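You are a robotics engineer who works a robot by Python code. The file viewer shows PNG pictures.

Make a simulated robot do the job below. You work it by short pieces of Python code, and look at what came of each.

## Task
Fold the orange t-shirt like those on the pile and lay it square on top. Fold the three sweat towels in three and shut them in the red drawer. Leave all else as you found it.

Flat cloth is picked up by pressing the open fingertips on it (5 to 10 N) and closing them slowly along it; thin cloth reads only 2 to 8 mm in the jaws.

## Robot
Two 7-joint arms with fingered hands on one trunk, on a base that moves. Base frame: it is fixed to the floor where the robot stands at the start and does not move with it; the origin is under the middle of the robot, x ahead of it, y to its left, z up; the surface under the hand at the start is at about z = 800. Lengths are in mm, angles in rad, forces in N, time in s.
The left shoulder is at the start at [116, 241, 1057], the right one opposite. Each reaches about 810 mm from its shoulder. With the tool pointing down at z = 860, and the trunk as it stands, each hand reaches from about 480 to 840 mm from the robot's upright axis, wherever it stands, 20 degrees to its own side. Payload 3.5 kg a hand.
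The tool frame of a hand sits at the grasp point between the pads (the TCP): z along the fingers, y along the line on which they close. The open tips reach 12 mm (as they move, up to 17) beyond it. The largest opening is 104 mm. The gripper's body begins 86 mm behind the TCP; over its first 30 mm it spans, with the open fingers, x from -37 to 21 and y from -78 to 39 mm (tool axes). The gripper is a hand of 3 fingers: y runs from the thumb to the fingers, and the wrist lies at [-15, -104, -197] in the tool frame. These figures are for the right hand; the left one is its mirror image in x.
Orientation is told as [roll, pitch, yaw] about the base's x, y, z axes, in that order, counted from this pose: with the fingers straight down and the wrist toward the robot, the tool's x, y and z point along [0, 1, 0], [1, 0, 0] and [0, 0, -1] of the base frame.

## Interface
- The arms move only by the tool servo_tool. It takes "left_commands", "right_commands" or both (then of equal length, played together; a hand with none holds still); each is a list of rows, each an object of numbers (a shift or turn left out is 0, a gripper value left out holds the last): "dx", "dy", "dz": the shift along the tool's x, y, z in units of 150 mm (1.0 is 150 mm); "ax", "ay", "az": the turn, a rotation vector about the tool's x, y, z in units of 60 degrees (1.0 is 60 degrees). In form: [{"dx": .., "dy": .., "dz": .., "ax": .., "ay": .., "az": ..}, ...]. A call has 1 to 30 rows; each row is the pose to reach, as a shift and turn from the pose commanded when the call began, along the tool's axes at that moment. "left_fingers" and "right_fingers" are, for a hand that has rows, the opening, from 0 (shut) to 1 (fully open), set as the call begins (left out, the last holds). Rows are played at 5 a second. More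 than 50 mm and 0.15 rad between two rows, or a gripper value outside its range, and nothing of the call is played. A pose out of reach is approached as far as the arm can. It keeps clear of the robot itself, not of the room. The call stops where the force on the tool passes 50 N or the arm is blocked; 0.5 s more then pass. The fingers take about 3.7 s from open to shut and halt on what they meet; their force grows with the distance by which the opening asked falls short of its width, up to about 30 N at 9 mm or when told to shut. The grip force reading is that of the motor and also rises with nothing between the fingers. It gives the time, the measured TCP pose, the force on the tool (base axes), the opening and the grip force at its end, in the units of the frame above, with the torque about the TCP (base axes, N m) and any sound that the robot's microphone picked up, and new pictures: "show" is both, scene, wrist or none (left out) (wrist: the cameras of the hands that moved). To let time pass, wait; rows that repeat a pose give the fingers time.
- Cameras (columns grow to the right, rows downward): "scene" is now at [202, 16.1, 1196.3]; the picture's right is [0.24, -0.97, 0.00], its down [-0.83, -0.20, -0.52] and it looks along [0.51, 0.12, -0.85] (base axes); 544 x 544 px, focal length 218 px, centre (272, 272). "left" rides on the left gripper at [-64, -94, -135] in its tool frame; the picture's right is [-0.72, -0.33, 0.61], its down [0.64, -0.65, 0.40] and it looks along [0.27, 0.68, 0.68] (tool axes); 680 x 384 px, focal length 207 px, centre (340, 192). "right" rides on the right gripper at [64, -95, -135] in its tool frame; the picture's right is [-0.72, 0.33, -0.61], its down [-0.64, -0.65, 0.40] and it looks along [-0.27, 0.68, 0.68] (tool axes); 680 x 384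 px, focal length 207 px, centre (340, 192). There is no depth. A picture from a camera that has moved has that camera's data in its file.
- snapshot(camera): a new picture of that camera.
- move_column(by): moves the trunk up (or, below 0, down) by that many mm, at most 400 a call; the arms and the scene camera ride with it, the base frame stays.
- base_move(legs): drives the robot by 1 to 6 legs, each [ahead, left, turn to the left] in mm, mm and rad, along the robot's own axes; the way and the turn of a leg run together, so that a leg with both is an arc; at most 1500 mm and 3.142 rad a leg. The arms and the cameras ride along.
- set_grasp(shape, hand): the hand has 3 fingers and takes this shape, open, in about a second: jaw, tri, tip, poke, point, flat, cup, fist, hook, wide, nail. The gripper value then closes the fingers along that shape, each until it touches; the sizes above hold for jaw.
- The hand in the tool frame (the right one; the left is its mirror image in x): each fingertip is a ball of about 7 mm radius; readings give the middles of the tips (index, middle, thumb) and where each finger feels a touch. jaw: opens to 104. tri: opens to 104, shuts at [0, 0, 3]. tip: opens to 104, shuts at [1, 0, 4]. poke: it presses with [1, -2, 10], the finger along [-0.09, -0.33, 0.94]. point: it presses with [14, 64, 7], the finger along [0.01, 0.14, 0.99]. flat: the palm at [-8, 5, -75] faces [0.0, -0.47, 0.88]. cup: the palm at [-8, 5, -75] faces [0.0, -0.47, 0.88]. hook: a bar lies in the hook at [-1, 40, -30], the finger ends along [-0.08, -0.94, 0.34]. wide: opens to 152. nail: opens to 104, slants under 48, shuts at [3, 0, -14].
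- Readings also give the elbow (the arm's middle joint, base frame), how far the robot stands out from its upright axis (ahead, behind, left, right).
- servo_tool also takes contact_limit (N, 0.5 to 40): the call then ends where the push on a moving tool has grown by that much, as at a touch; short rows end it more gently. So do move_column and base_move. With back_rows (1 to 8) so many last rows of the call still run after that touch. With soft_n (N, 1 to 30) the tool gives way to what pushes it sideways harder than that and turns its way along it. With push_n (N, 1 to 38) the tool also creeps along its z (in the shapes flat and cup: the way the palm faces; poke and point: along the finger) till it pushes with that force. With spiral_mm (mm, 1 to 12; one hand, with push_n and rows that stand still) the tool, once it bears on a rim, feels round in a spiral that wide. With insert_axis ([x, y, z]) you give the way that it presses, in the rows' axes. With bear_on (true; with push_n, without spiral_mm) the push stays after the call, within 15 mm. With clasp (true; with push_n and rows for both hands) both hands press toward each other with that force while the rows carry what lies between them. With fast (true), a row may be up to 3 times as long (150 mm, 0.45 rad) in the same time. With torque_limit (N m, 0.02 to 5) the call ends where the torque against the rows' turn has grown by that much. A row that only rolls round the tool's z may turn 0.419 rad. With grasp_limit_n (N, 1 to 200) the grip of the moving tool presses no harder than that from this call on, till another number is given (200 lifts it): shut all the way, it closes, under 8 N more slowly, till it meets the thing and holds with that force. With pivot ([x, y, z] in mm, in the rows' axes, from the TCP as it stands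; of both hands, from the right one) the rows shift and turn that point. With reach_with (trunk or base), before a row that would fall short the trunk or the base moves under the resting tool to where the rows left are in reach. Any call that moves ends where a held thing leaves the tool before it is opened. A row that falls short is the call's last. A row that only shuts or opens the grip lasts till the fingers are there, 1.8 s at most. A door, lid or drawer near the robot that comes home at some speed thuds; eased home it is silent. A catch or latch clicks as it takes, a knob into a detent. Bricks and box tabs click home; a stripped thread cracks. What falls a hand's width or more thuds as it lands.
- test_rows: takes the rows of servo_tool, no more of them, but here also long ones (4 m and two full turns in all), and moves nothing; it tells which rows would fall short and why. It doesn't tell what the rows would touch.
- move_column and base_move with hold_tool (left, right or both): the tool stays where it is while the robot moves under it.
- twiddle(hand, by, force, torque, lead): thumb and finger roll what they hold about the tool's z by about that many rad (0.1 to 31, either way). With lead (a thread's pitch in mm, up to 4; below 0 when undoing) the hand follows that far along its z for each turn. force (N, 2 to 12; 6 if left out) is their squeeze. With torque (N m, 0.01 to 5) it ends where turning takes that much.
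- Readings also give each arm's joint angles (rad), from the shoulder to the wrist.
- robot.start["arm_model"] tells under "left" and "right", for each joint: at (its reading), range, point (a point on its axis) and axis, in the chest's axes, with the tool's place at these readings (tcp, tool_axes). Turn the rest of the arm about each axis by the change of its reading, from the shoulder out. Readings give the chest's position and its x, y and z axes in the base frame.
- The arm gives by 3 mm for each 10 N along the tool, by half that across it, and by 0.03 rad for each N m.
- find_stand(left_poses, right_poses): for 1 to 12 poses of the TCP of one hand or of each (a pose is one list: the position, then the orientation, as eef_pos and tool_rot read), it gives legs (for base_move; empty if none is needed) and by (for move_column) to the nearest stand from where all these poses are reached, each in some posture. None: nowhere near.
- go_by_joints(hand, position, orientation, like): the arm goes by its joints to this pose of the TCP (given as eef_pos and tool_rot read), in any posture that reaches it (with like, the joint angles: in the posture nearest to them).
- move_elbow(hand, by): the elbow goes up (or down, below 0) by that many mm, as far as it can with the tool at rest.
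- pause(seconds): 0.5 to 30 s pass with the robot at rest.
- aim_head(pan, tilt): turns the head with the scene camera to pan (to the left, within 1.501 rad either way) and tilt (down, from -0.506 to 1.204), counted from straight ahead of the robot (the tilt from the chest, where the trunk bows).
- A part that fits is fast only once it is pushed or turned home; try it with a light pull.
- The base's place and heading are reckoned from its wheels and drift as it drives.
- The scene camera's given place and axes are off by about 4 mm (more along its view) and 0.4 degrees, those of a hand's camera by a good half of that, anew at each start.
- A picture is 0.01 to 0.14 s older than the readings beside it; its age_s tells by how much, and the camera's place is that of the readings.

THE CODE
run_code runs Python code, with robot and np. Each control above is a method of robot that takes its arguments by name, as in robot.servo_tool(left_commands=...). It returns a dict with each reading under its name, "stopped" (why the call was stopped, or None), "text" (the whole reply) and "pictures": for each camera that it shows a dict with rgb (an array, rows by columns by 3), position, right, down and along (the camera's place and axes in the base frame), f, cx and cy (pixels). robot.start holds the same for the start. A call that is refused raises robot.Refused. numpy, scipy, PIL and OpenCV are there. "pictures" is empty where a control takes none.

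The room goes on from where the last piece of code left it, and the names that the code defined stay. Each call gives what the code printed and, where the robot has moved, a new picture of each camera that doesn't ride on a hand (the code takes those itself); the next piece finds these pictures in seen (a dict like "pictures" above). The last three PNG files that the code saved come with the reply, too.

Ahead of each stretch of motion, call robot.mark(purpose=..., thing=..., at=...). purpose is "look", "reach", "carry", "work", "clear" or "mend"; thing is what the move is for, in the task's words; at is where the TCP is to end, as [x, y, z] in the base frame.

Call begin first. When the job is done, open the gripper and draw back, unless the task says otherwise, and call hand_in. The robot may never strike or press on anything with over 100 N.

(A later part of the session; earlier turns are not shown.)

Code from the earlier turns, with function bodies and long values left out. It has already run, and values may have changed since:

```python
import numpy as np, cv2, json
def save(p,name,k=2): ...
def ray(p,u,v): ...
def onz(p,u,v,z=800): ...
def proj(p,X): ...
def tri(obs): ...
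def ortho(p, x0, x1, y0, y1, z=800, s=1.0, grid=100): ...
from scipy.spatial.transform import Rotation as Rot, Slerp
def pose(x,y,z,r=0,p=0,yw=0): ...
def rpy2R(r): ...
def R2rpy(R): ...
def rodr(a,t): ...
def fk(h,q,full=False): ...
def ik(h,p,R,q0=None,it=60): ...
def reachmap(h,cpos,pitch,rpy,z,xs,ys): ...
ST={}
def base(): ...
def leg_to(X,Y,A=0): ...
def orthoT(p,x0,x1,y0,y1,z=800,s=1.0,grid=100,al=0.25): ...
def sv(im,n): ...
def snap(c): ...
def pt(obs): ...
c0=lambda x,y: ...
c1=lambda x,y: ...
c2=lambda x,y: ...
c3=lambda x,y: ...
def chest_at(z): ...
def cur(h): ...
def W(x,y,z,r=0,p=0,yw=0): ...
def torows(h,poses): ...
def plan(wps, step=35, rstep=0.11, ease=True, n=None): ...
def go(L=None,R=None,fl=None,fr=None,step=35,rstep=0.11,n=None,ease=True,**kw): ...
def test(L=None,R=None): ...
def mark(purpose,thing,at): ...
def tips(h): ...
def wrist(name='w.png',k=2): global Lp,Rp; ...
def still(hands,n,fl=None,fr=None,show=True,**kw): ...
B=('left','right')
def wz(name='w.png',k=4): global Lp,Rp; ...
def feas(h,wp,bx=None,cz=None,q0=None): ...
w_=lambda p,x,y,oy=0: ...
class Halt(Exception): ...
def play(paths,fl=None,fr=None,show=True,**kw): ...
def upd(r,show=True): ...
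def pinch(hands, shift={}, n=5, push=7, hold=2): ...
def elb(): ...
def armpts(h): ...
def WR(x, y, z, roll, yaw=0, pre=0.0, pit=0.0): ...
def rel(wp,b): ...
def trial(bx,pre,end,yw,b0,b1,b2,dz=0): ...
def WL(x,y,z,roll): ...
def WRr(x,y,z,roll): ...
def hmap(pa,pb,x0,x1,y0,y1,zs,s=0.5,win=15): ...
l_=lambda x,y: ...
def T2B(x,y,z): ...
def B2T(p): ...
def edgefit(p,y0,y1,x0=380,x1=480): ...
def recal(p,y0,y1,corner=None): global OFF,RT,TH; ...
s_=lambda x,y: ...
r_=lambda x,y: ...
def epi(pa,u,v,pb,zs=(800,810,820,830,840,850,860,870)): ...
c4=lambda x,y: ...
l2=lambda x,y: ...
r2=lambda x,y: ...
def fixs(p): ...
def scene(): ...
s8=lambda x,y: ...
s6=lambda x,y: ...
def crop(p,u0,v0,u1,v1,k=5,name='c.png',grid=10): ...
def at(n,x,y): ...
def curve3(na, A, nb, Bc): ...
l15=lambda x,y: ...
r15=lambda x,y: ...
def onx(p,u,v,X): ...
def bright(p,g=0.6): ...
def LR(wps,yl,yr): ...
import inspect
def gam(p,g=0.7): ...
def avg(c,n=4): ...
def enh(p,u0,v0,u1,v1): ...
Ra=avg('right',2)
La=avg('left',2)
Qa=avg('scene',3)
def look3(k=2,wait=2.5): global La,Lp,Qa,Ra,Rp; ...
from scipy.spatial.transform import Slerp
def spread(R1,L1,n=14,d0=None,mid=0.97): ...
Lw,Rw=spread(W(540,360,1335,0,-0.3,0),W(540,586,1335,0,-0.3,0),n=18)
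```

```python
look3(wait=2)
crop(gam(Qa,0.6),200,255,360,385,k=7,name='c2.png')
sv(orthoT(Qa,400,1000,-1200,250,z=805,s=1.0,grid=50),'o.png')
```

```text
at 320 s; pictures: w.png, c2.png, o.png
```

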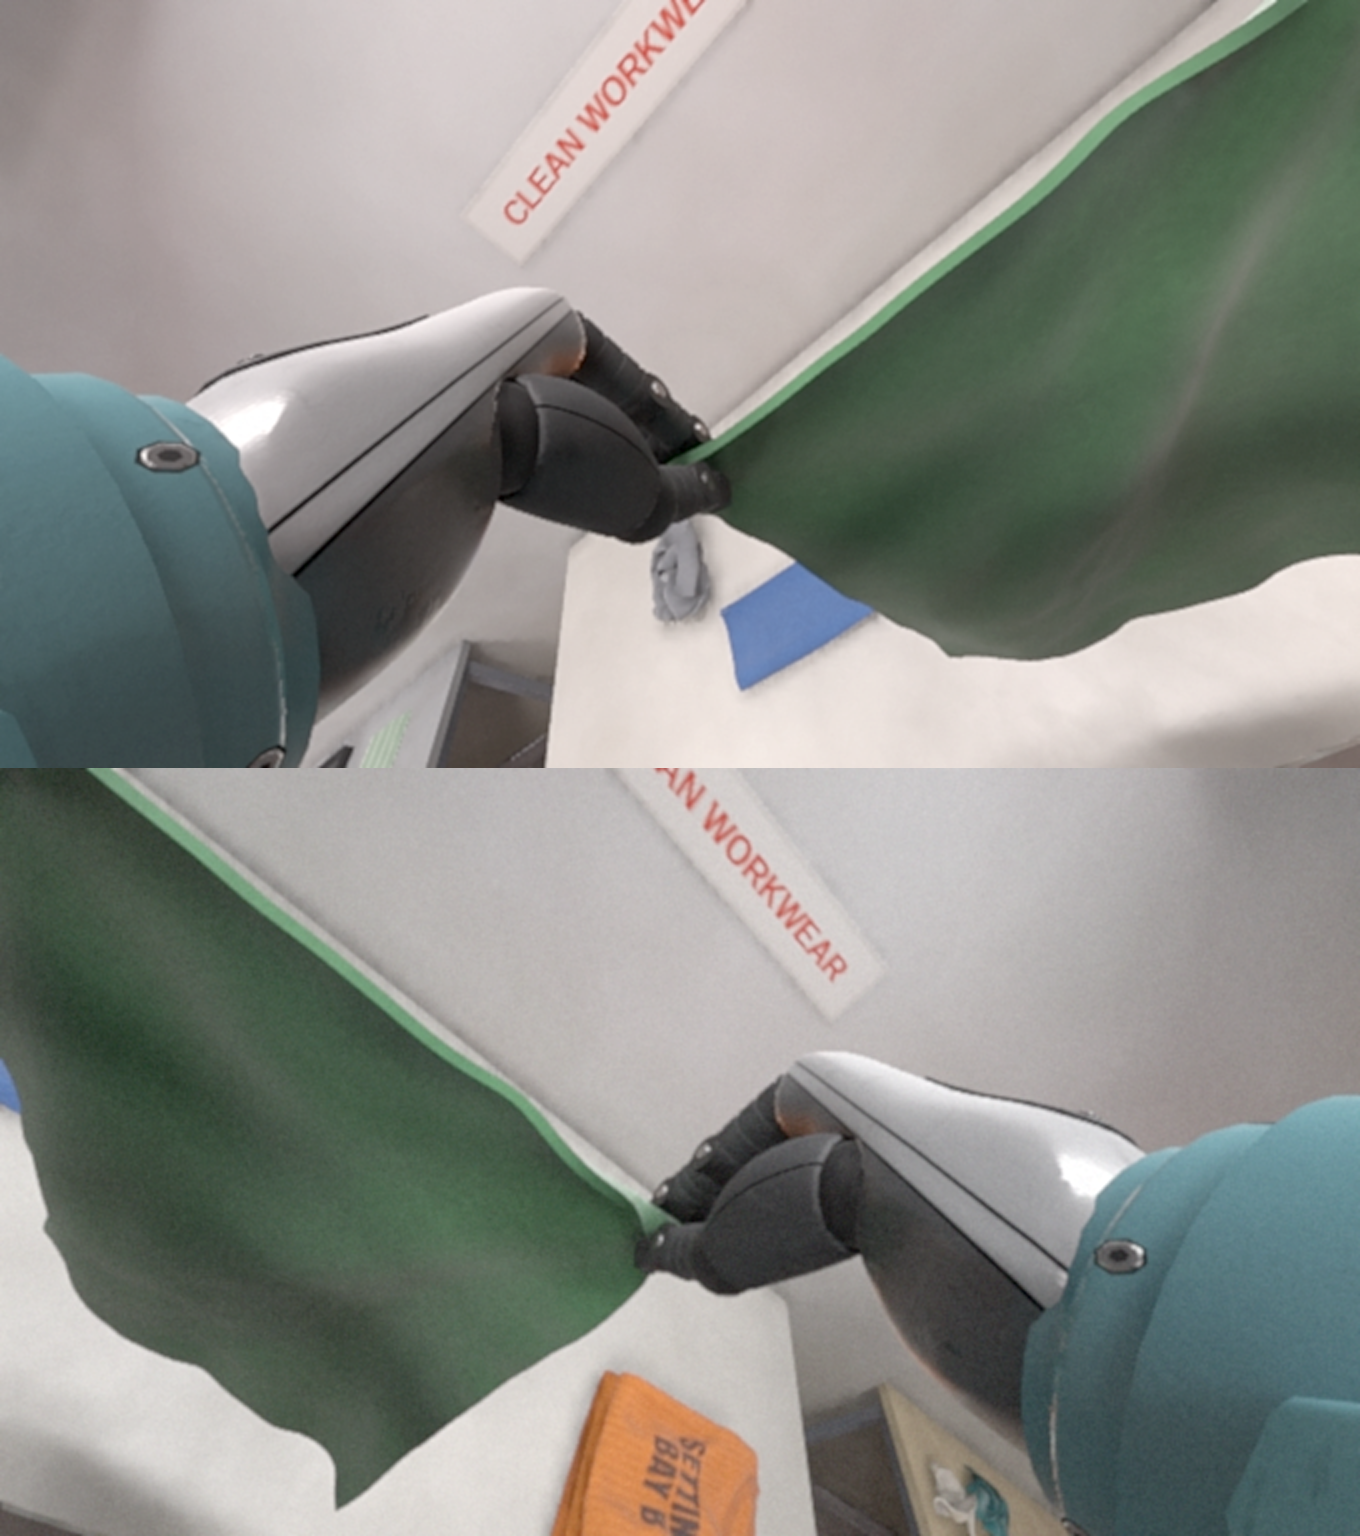

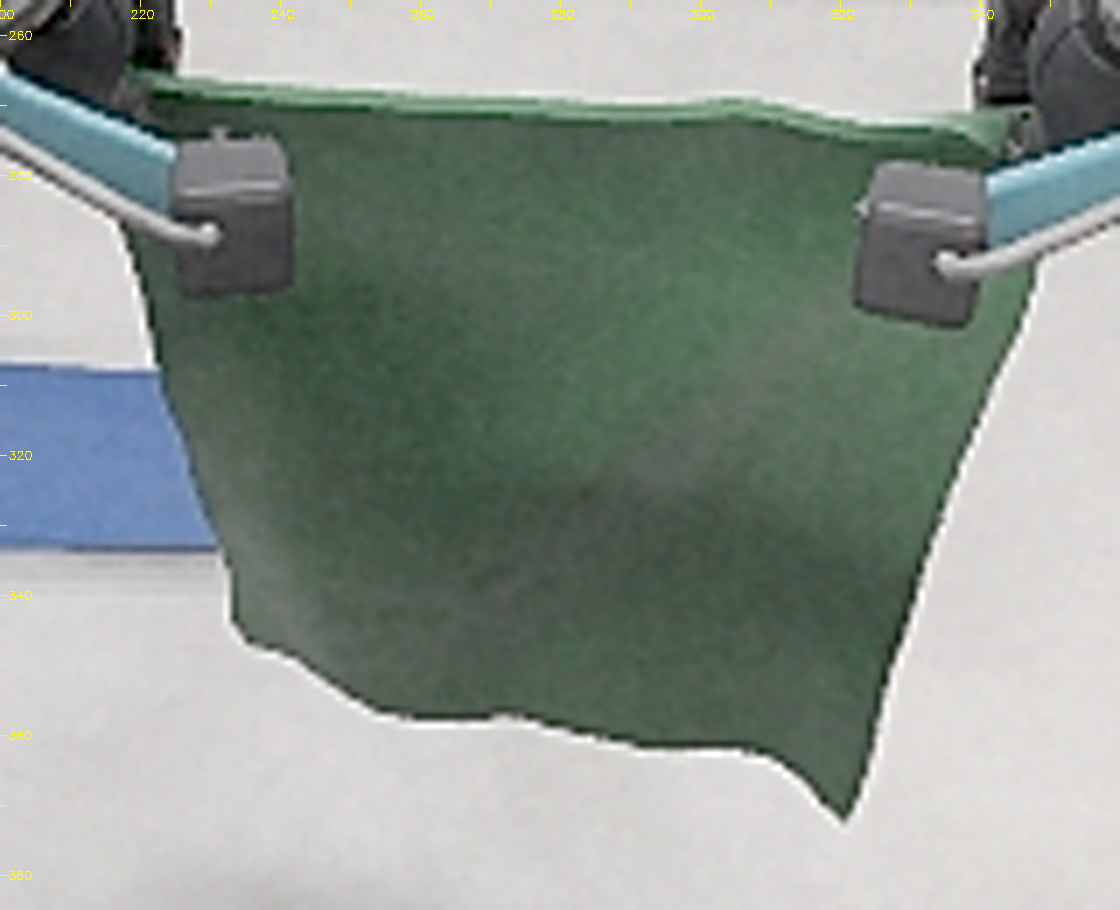

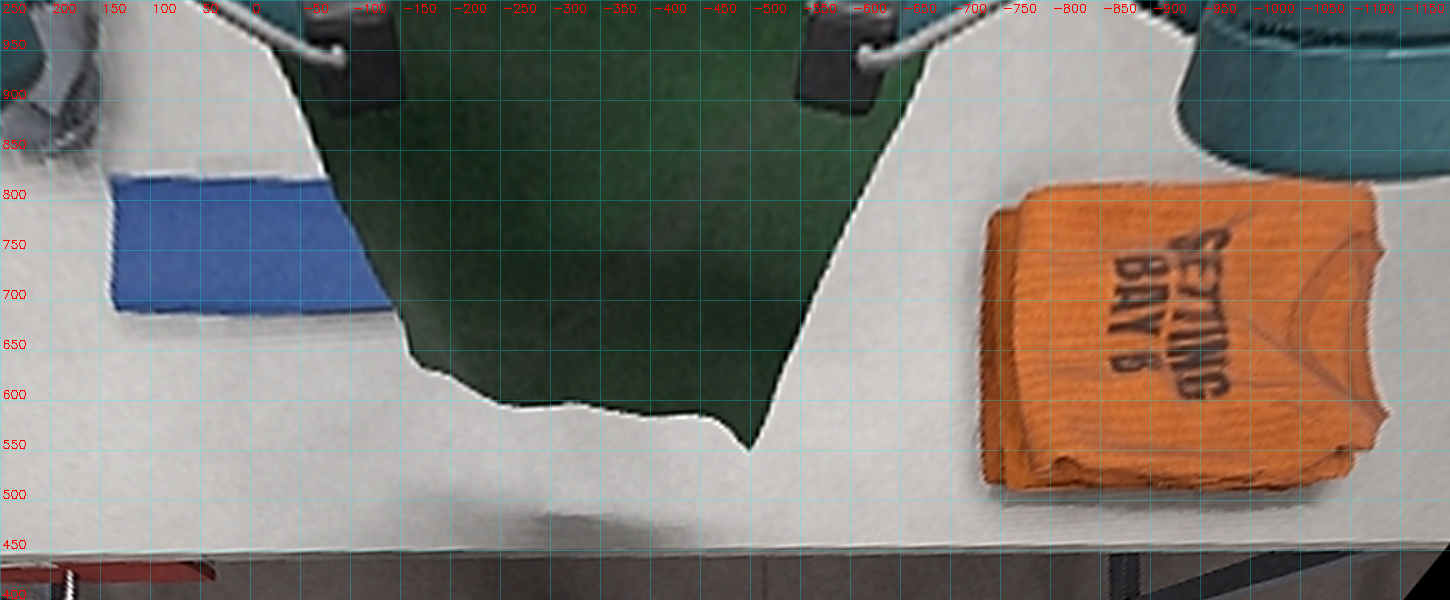

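```python
print('BL',pt([l2(950,657),r2(45,1228)]),pt([l2(950,657),r2(45,1228),at('c2',238,636)]))
print('BR',pt([r2(338,1507),at('c2',846,823)]))
print('mid',pt([l2(1125,621),r2(200,1367),at('c2',510,716)]))
print('r2',pt([l2(1330,556),r2(305,1440),at('c2',750,750)]))
print('l',pt([l2(1040,660),r2(95,1315),at('c2',380,712)]))
```

```text
BL (array([ 531.2, -209.3, 1012.6]), [array([-0.9, -1.3]), array([-2.1,  1.2])]) (array([ 532.5, -207.9, 1006.2]), [array([-0.7, -0.6]), array([-1.8,  2.3]), array([-0.2, -0.6])])
BR (array([ 480.5, -467.6,  969.5]), [array([-0.1, -0. ]), array([0., 0.])])
mid (array([ 516.9, -326.7,  969.8]), [array([-1. , -1.9]), array([-1.6, -0. ]), array([0.1, 0.6])])
r2 (array([ 486. , -419.6, 1028. ]), [array([-3.1, -0. ]), array([-0.5,  5.1]), array([-0.8, -1.4])])
l (array([ 512.3, -264.7,  984.4]), [array([ 2.1, -1.5]), array([0.2, 2.3]), array([-2. , -0.6])])
at 320 s; pictures: none, as the robot has not moved
```

```python
mark('work','green sweat towel',(840,-341,940))
upd(robot.move_column(by=-162))
yl,yr=cur('left')[0][1],cur('right')[0][1];print(yl,yr)
Lw,Rw=LR([(550,1150,-0.28),(595,1108,-0.22),(675,1025,-0.12),(760,945,-0.05)],yl,yr)
test(Lw,Rw)
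go(Lw,Rw,step=28)
upd(robot.base_move(legs=[leg_to(base()[0]+80,base()[1],base()[2])]))
look3(wait=0.5);print(elb(),base())
sv(orthoT(Qa,400,1000,-700,50,z=805,s=1.5,grid=50),'o.png')
```

```text
t 321.8 | l [ 513.4 -220.7 1251.7] [ 0.01 -0.3  -0.01] F[0.7, -0.4, -0.7] gap 0.0 gf 30 | r [ 514.  -461.8 1251.3] [ 0.   -0.3  -0.01] F[-0.6, 1.2, 0.2] gap 0.0 gf 30 {'right hand out of reach, approached as far as the arm can': 'row 1', 'stops so far': 1}
-220.7344341361219 -461.8237880518063
every row is in reach
left fingertips at the last pose, as now bent (base frame): [[610.0, -499.0, 940.0], [611.0, -482.0, 941.0], [600.0, -490.0, 941.0]]
right fingertips at the last pose, as now bent (base frame): [[521.0, -711.0, 940.0], [514.0, -726.0, 940.0], [509.0, -713.0, 940.0]]
t 325.8 | l [ 760.6 -220.4  944.3] [-0.   -0.05 -0.  ] F[0.0, -0.1, 0.2] gap 0.0 gf 30 | r [ 759.7 -461.6  943.6] [ 0.   -0.05  0.  ] F[-0.1, 0.4, 0.1] gap 0.0 gf 30 {'stops so far': 1}
t 327.2 | l [ 842.1 -220.   943.5] [-0.   -0.05 -0.  ] F[0.2, -0.4, 0.3] gap 0.0 gf 30 | r [ 841.4 -461.1  943.5] [ 0.   -0.05  0.  ] F[0.5, 0.5, -0.2] gap 0.0 gf 30 {'stops so far': 1}
left elbow [ 501.  -74. 1236.] [1.15, 0.175, -1.513, 0.768, 0.665, -0.735, 0.981]
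right elbow [ 514. -604. 1264.] [1.288, 0.173, -1.89, 0.787, 0.883, -0.634, 1.15]
None [ 194.08054856 -338.27113009    0.00375264]
at 328 s; pictures: scene, w.png, o.png
```

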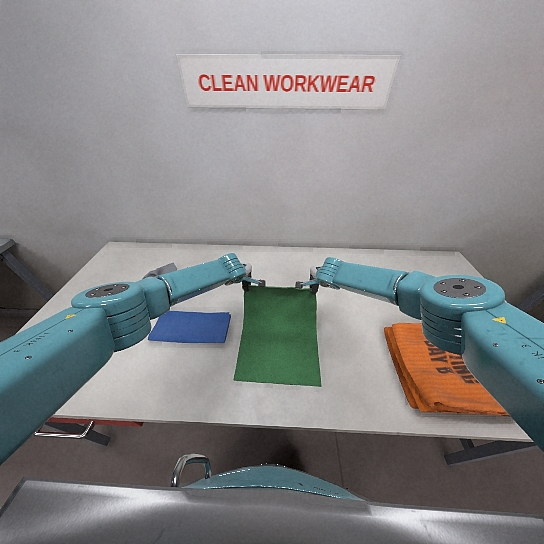

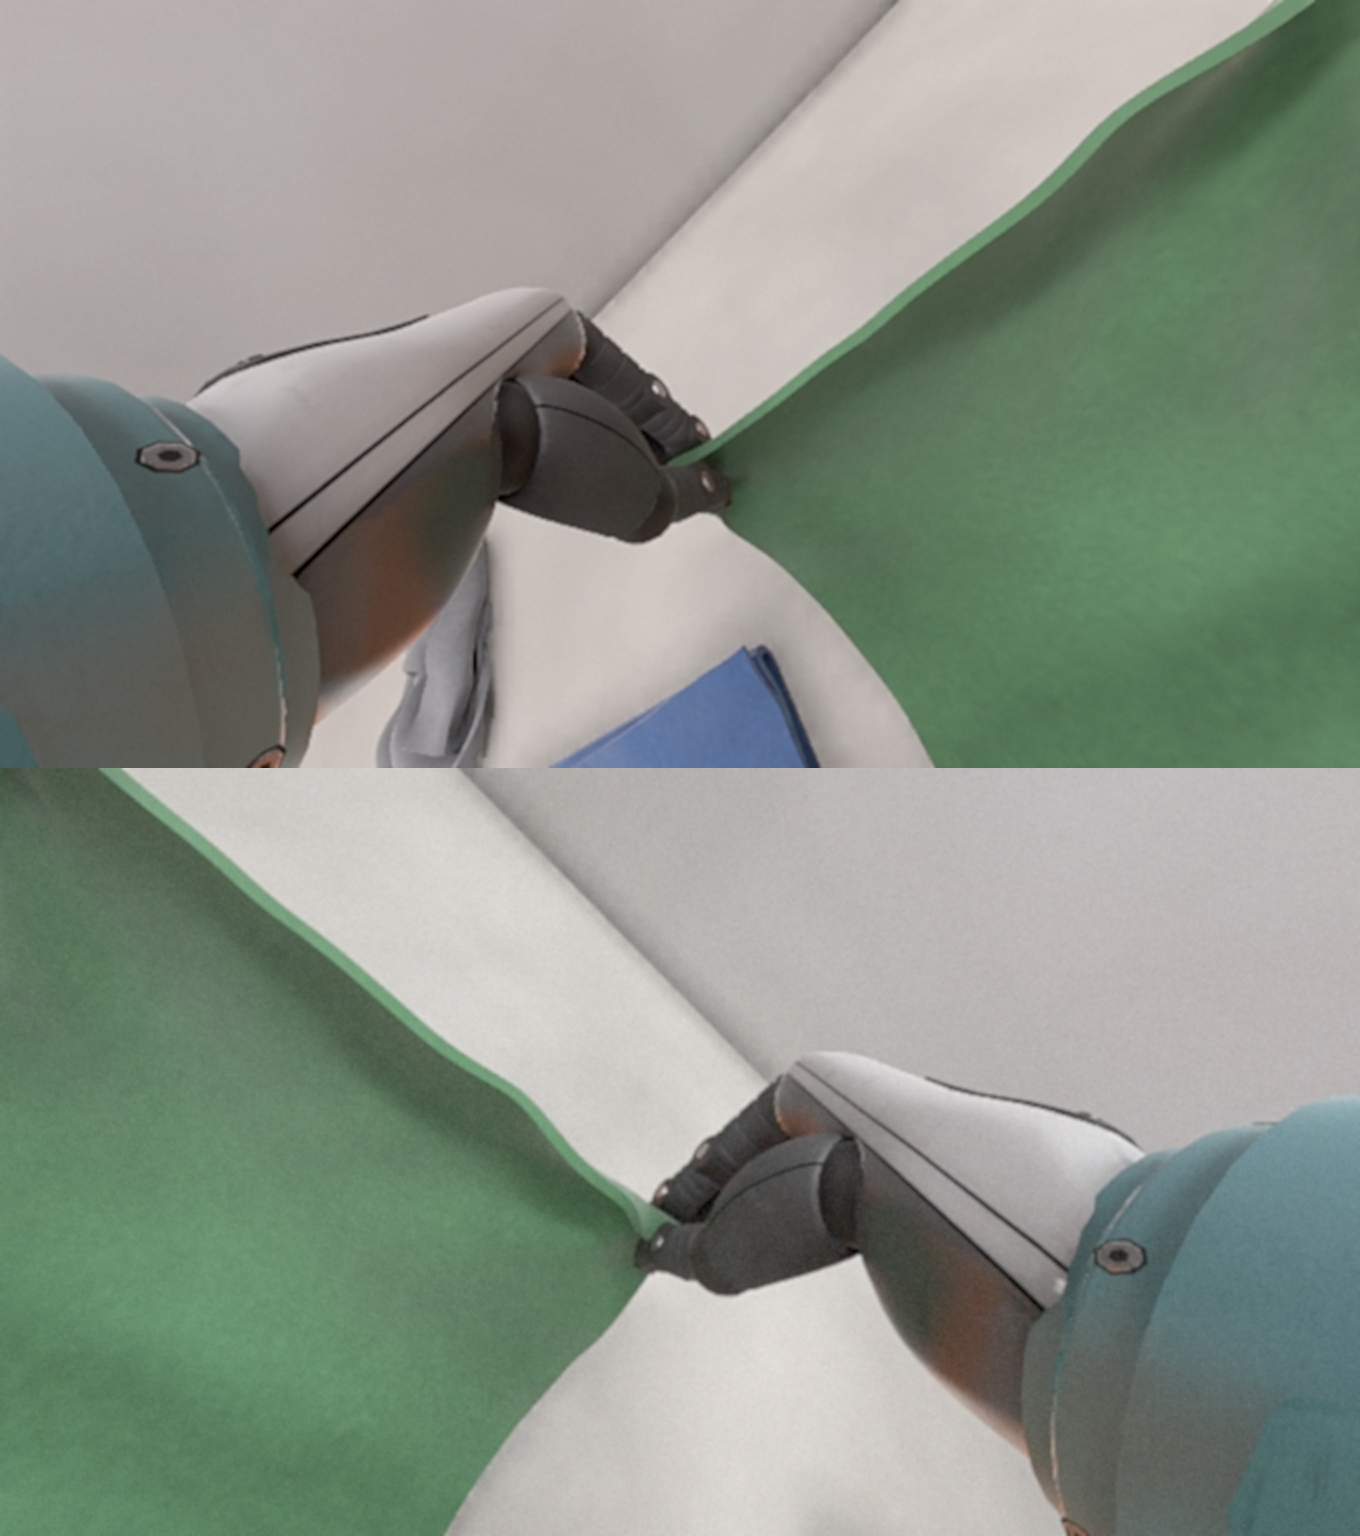

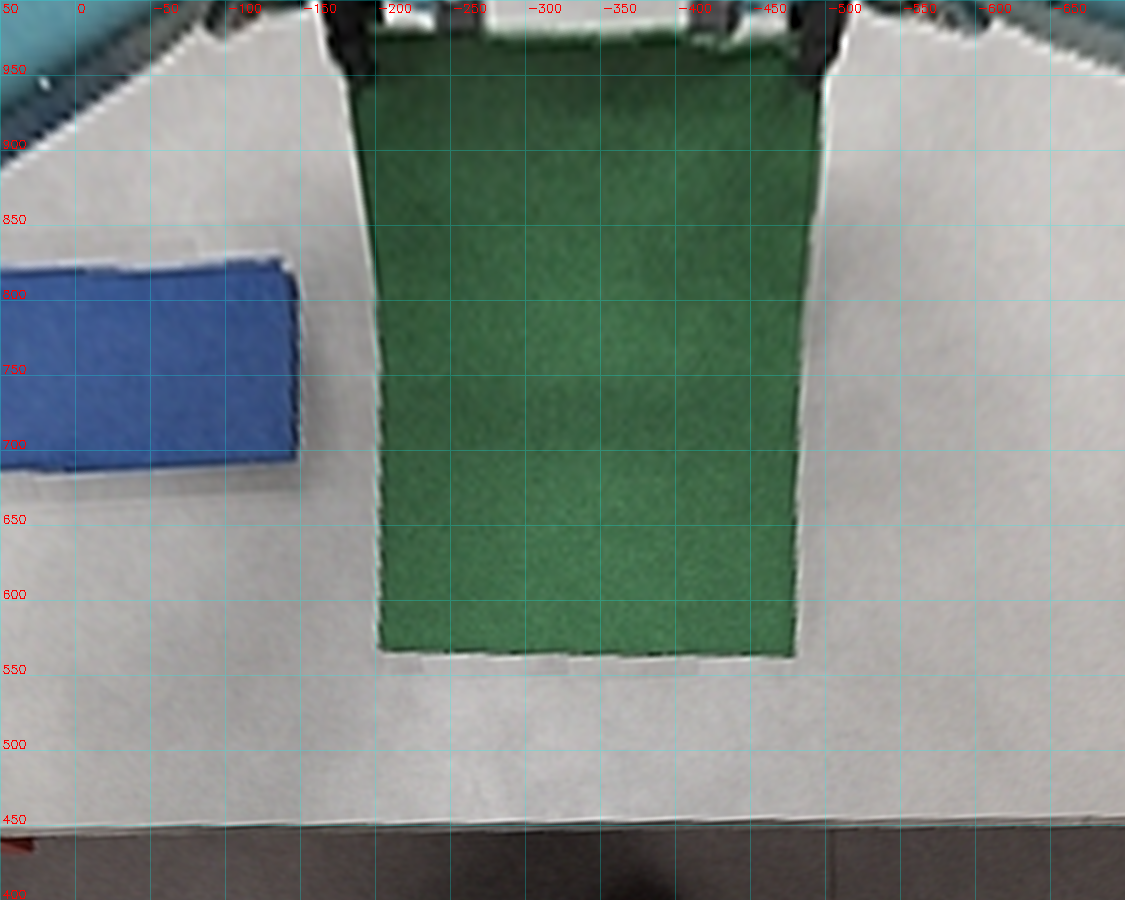

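```python
print(ST['chest position'])
yl,yr=-220.5,-461.5
Lw,Rw=LR([(839,915,-0.05),(813,905,-0.2),(768,880,-0.45),(726,832,-0.7)],yl,yr)
test(Lw,Rw)
print(feas('left',[W(592,-222,812),W(775,-222,835,0,0.3)]),feas('left',[W(592,-222,812),W(775,-222,835,0,0.3)],cz=1280))
```

```text
[54.1, -395.4, 1367.7]
every row is in reach
left fingertips at the last pose, as now bent (base frame): [[578.0, -487.0, 832.0], [580.0, -469.0, 829.0], [571.0, -478.0, 825.0]]
right fingertips at the last pose, as now bent (base frame): [[491.0, -699.0, 831.0], [485.0, -713.0, 831.0], [481.0, -702.0, 824.0]]
ok(1.47) NO(44) ok(1.90) ok(0.80)
at 328 s; pictures: scene
```

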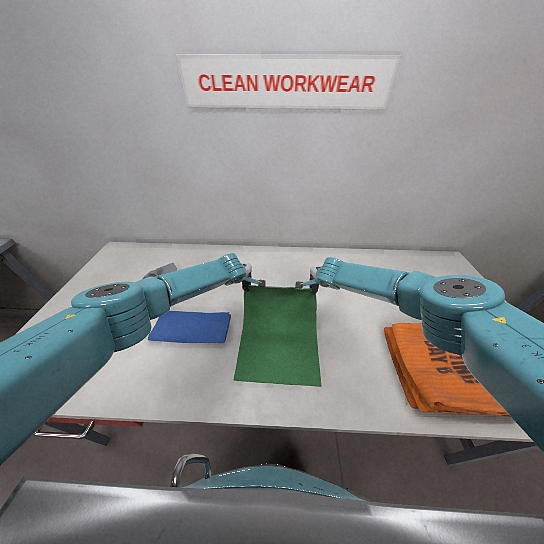

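```python
mark('work','green sweat towel',(726,-341,832))
go(Lw,Rw,step=22)
look3(wait=0.3);print(elb())
sv(orthoT(Qa,500,950,-600,-100,z=808,s=2,grid=50),'o.png')
```

```text
t 330.5 | l [ 725.3 -220.2  832.4] [ 0.  -0.7  0. ] F[0.9, -0.1, -0.6] gap 0.0 gf 30 | r [ 725.3 -461.5  832.4] [ 0.  -0.7 -0. ] F[-0.8, 2.6, 2.1] gap 0.0 gf 30 {'stops so far': 1}
left elbow [ 393.  -55. 1116.] [0.614, 0.239, -1.592, 0.911, -0.99, -0.988, 2.297]
right elbow [ 422. -620. 1136.] [0.764, 0.222, -1.948, 0.92, -0.74, -1.112, 2.426]
None
at 331 s; pictures: scene, w.png, o.png
```

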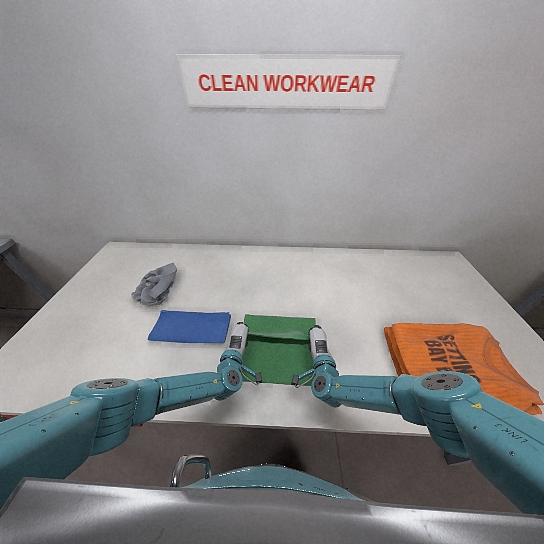

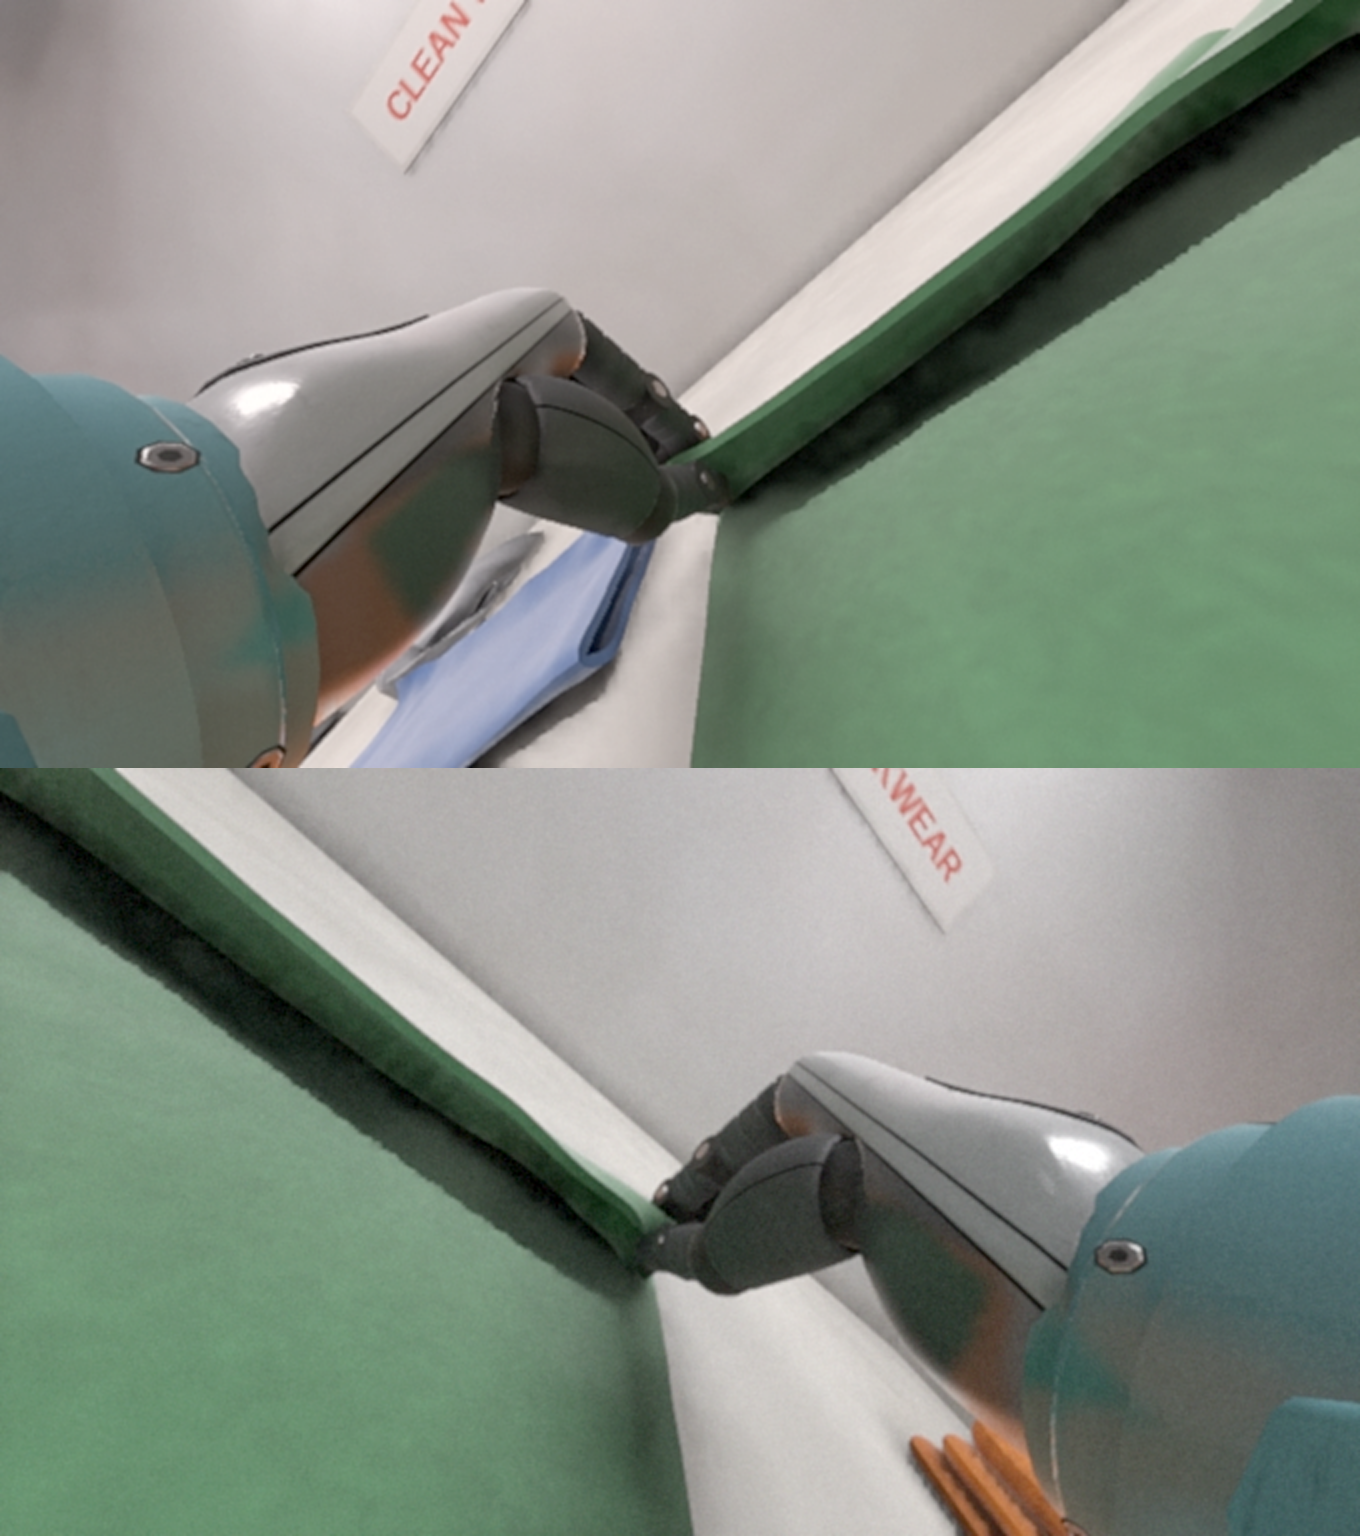

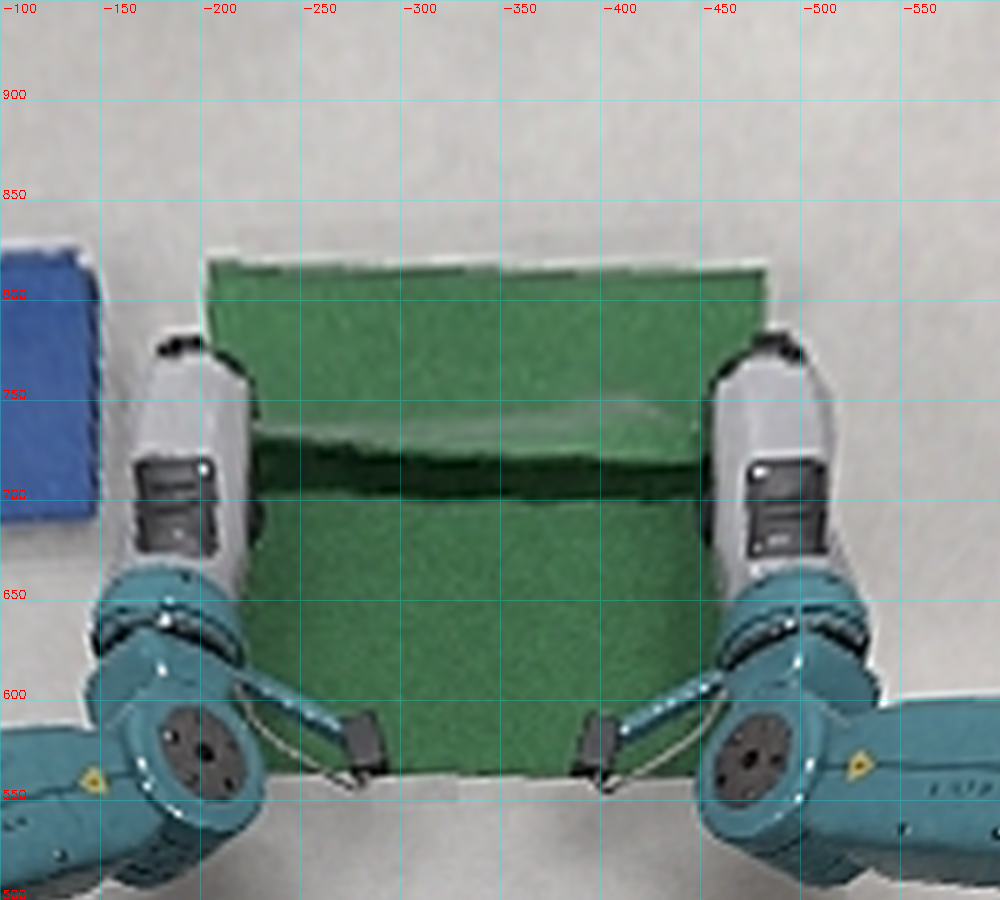

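```python
mark('clear','green sweat towel',(690,-341,838))
still(B,4,fl=0.2,fr=0.2)
Lw,Rw=LR([(692,838,-0.66),(645,868,-0.38),(592,898,0)],-221.5,-460.5)
mark('reach','green sweat towel',(592,-341,813))
go(Lw,Rw,fl=0.34,fr=0.34,step=25)
look3(wait=0.3);print(elb())
sv(np.hstack([orthoT(p,500,900,-540,-140,z=805,s=1.5,grid=50) for p in (La,Qa,Ra)]),'o.png')
```

```text
t 332.1 | l [ 725.4 -220.   832.6] [ 0.  -0.7  0. ] F[1.4, 0.0, -0.5] gap 21.2 gf 0 | r [ 725.4 -461.7  832.5] [-0.  -0.7 -0. ] F[-1.0, 2.3, 2.1] gap 21.6 gf 0 {'stops so far': 1}
t 334.6 | l [ 592.  -221.1  898.6] [ 0.    0.   -0.01] F[0.5, -0.4, 0.0] gap 33.8 gf 0 | r [ 591.8 -460.5  898.6] [ 0.  0. -0.] F[0.8, 0.2, -0.5] gap 35.2 gf 0 {'stops so far': 1}
left elbow [ 400.   51. 1166.] [0.733, 0.609, -1.492, 1.878, 0.101, -1.274, 1.471]
right elbow [ 450. -725. 1218.] [1.045, 0.59, -1.883, 1.885, 0.194, -1.23, 1.77]
None
at 335 s; pictures: scene, w.png, o.png
```

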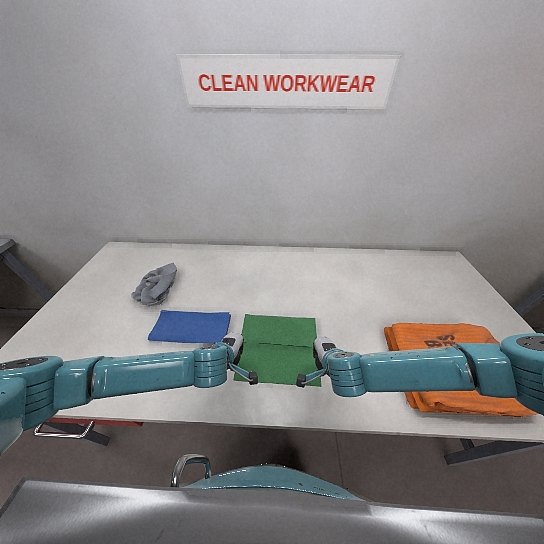

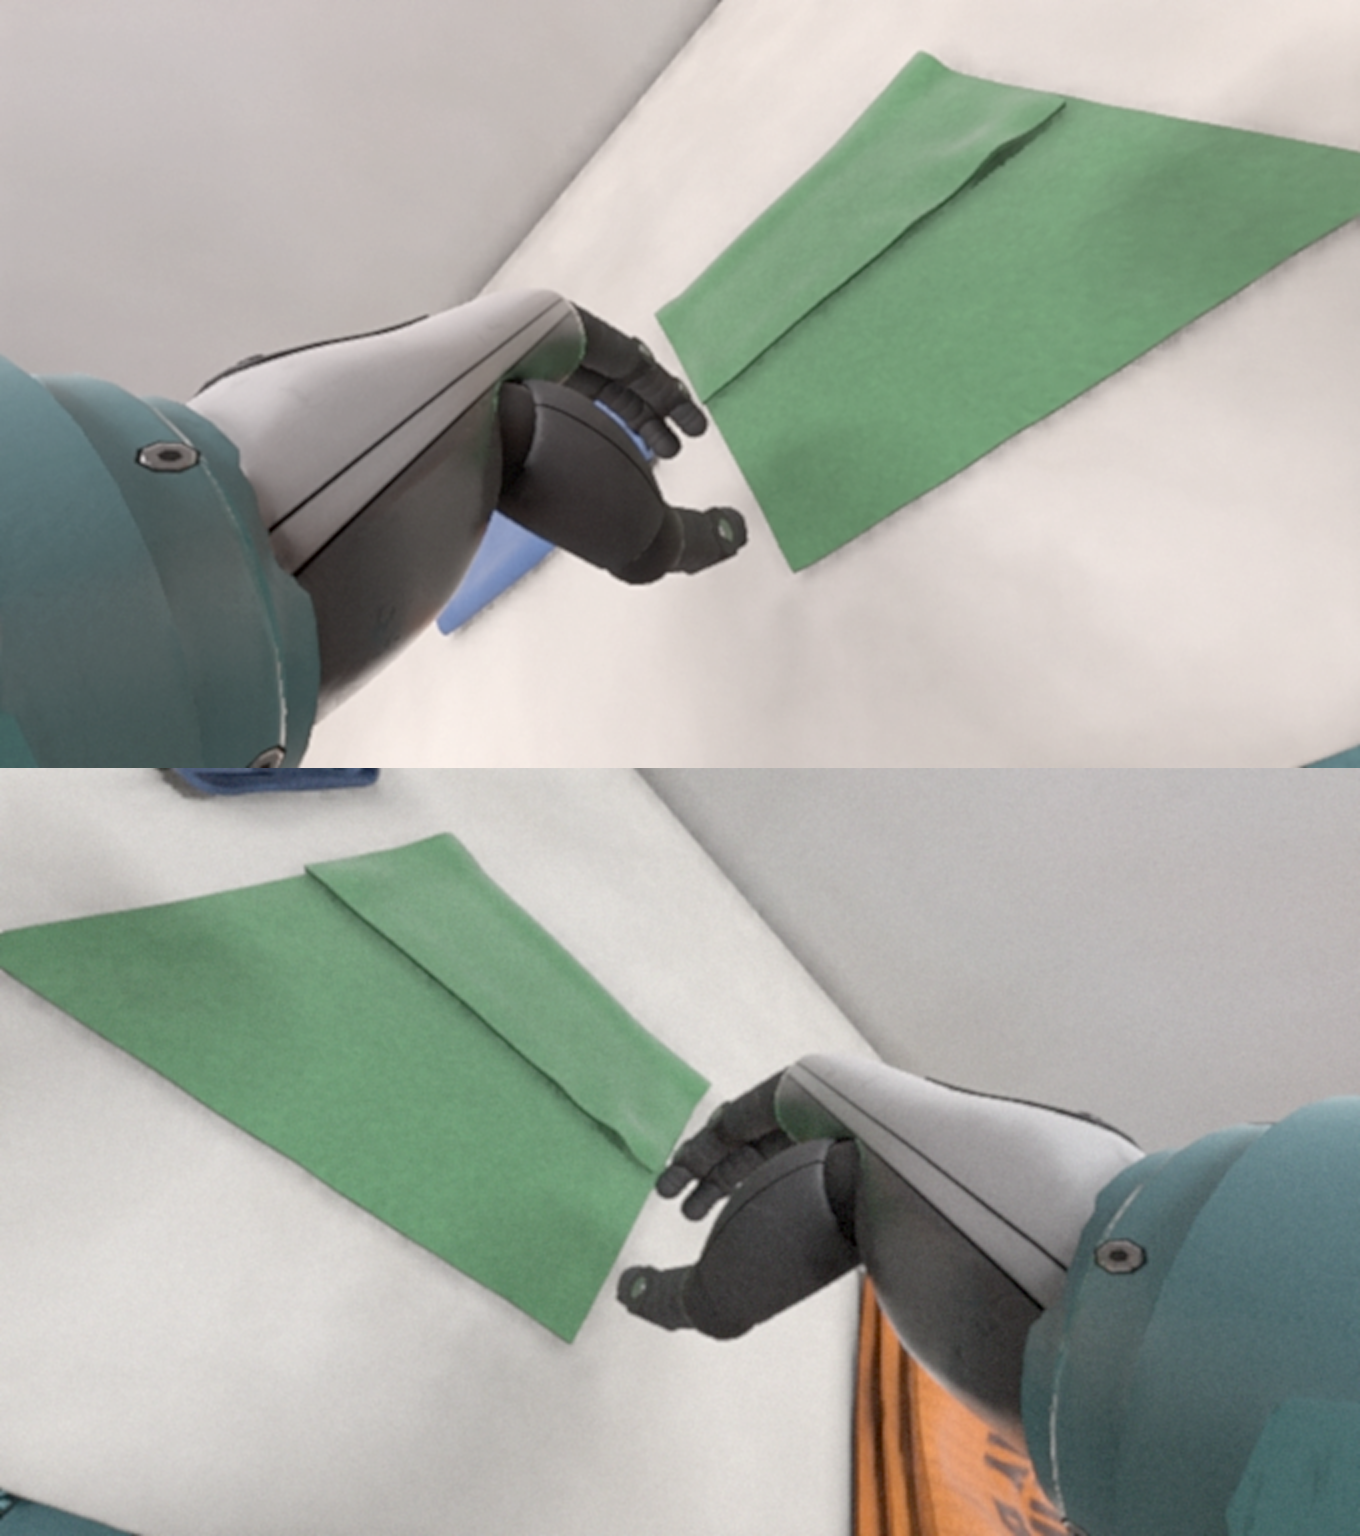

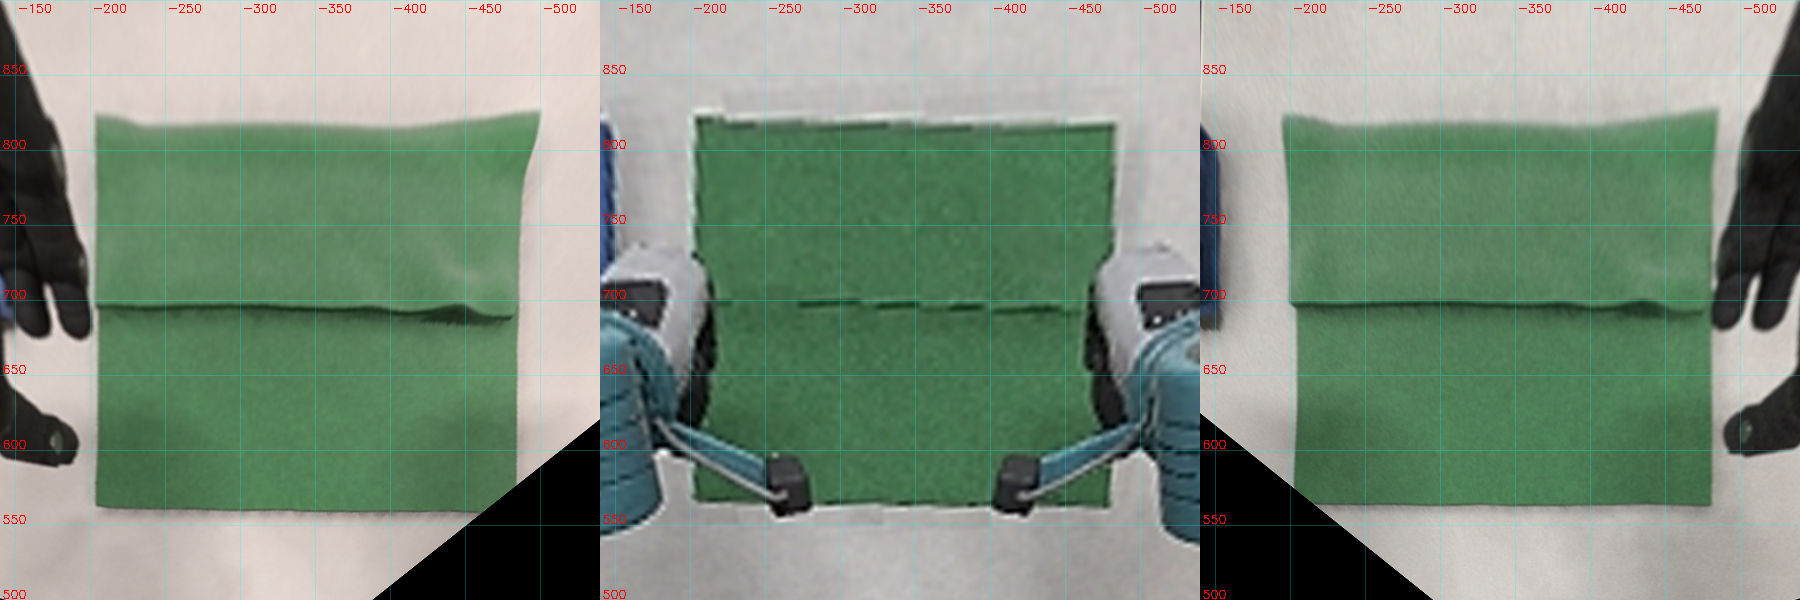

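```python
upd(robot.move_column(by=-79))
print(elb(),ST['chest position'])
if abs(cur('left')[0][2]-819)<4 and abs(cur('right')[0][2]-819)<4:
    still(B,4,push_n=7)
    pinch(B,{'left':(13,0),'right':(13,0)},n=5,push=7,hold=2)
wz('w.png')
```

```text
t 336.2 | l [ 591.7 -220.8  819.5] [ 0.  0. -0.] F[0.2, -0.6, 0.4] gap 33.8 gf 0 | r [ 592.2 -460.8  819.8] [ 0.  0. -0.] F[0.4, 0.5, -0.2] gap 35.2 gf 0 {'stops so far': 1}
left elbow [ 307.    9. 1012.] [0.236, 0.433, -0.853, 1.916, -0.105, -1.288, 0.953]
right elbow [ 340. -712. 1033.] [0.379, 0.536, -1.038, 1.922, -0.04, -1.299, 1.133]
None [65.1, -399.8, 1289.3]
t 337.5 | l [ 592.5 -220.9  813.8] [ 0. -0. -0.] F[-0.1, 0.6, 6.9] gap 35.2 gf 0 | r [ 593.1 -460.4  814.2] [ 0. -0. -0.] F[-0.1, -0.5, 7.2] gap 33.8 gf 0 {'stops so far': 1}
t 339.5 | l [ 606.8 -221.2  815. ] [ 0.   -0.01 -0.  ] F[0.4, -0.2, 8.7] gap 0.0 gf 30 | r [ 606.7 -459.8  814.8] [ 0. -0.  0.] F[1.6, -0.3, 7.2] gap 0.0 gf 27 {'stops so far': 1}
at 340 s; pictures: scene, w.png
```

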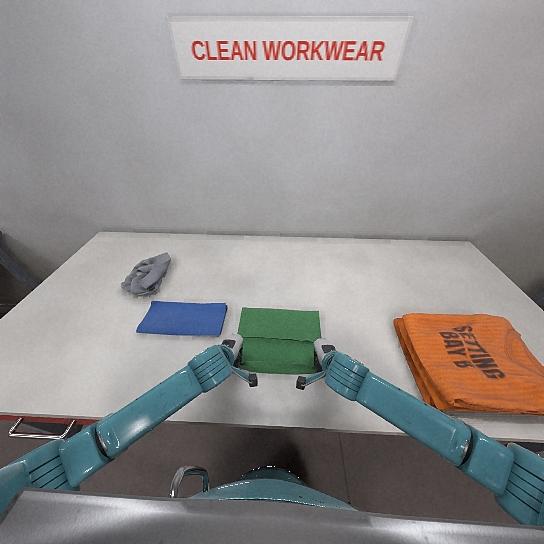

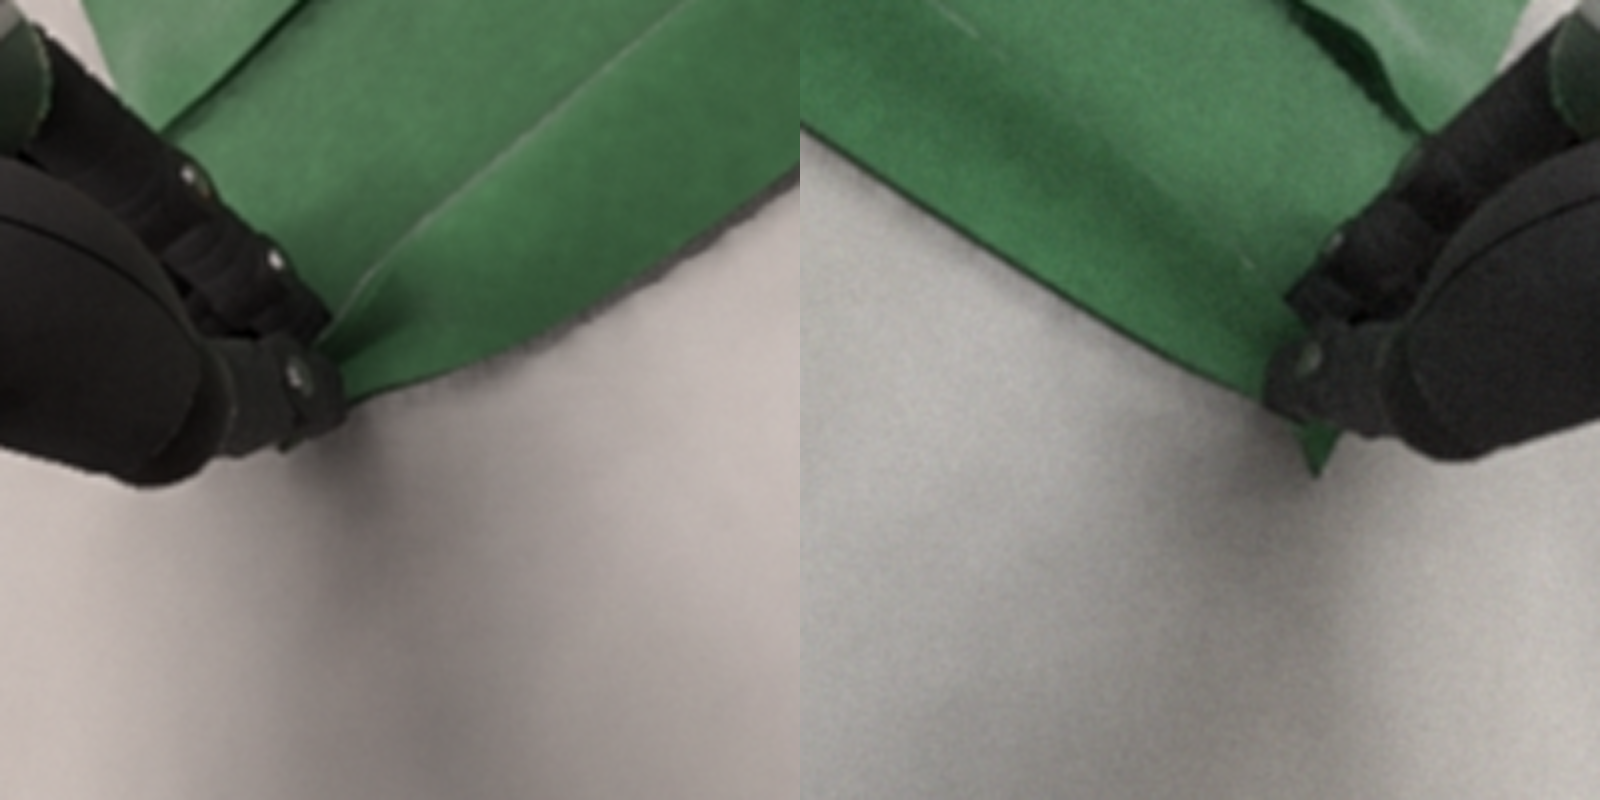

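```python
mark('work','green sweat towel',(771,-341,837))
Lw,Rw=LR([(623,862,0),(651,884,0.1),(691,893,0.25),(731,878,0.3),(770,837,0.3)],-221,-460.5)
test(Lw,Rw)
go(Lw,Rw,step=20)
look3(wait=0.3);print(elb())
sv(np.hstack([orthoT(p,600,900,-540,-140,z=812,s=1.5,grid=50) for p in (La,Qa,Ra)]),'o.png')
```

```text
every row is in reach
left fingertips at the last pose, as now bent (base frame): [[615.0, -502.0, 827.0], [619.0, -486.0, 828.0], [606.0, -493.0, 831.0]]
right fingertips at the last pose, as now bent (base frame): [[531.0, -714.0, 827.0], [525.0, -730.0, 826.0], [515.0, -714.0, 831.0]]
t 343.3 | l [ 768.  -220.2  831.9] [-0.   0.3  0. ] F[-0.7, -1.0, 1.2] gap 0.0 gf 31 | r [ 768.8 -460.5  832.5] [-0.01  0.3  -0.  ] F[1.4, 0.5, 0.0] gap 0.0 gf 30 {'stops so far': 1}
left elbow [ 473.  -96. 1092.] [0.864, 0.068, -0.688, 0.869, 0.354, -1.211, 0.49]
right elbow [ 481. -596. 1101.] [0.916, 0.129, -0.864, 0.876, 0.489, -1.182, 0.572]
None
at 343 s; pictures: scene, w.png, o.png
```

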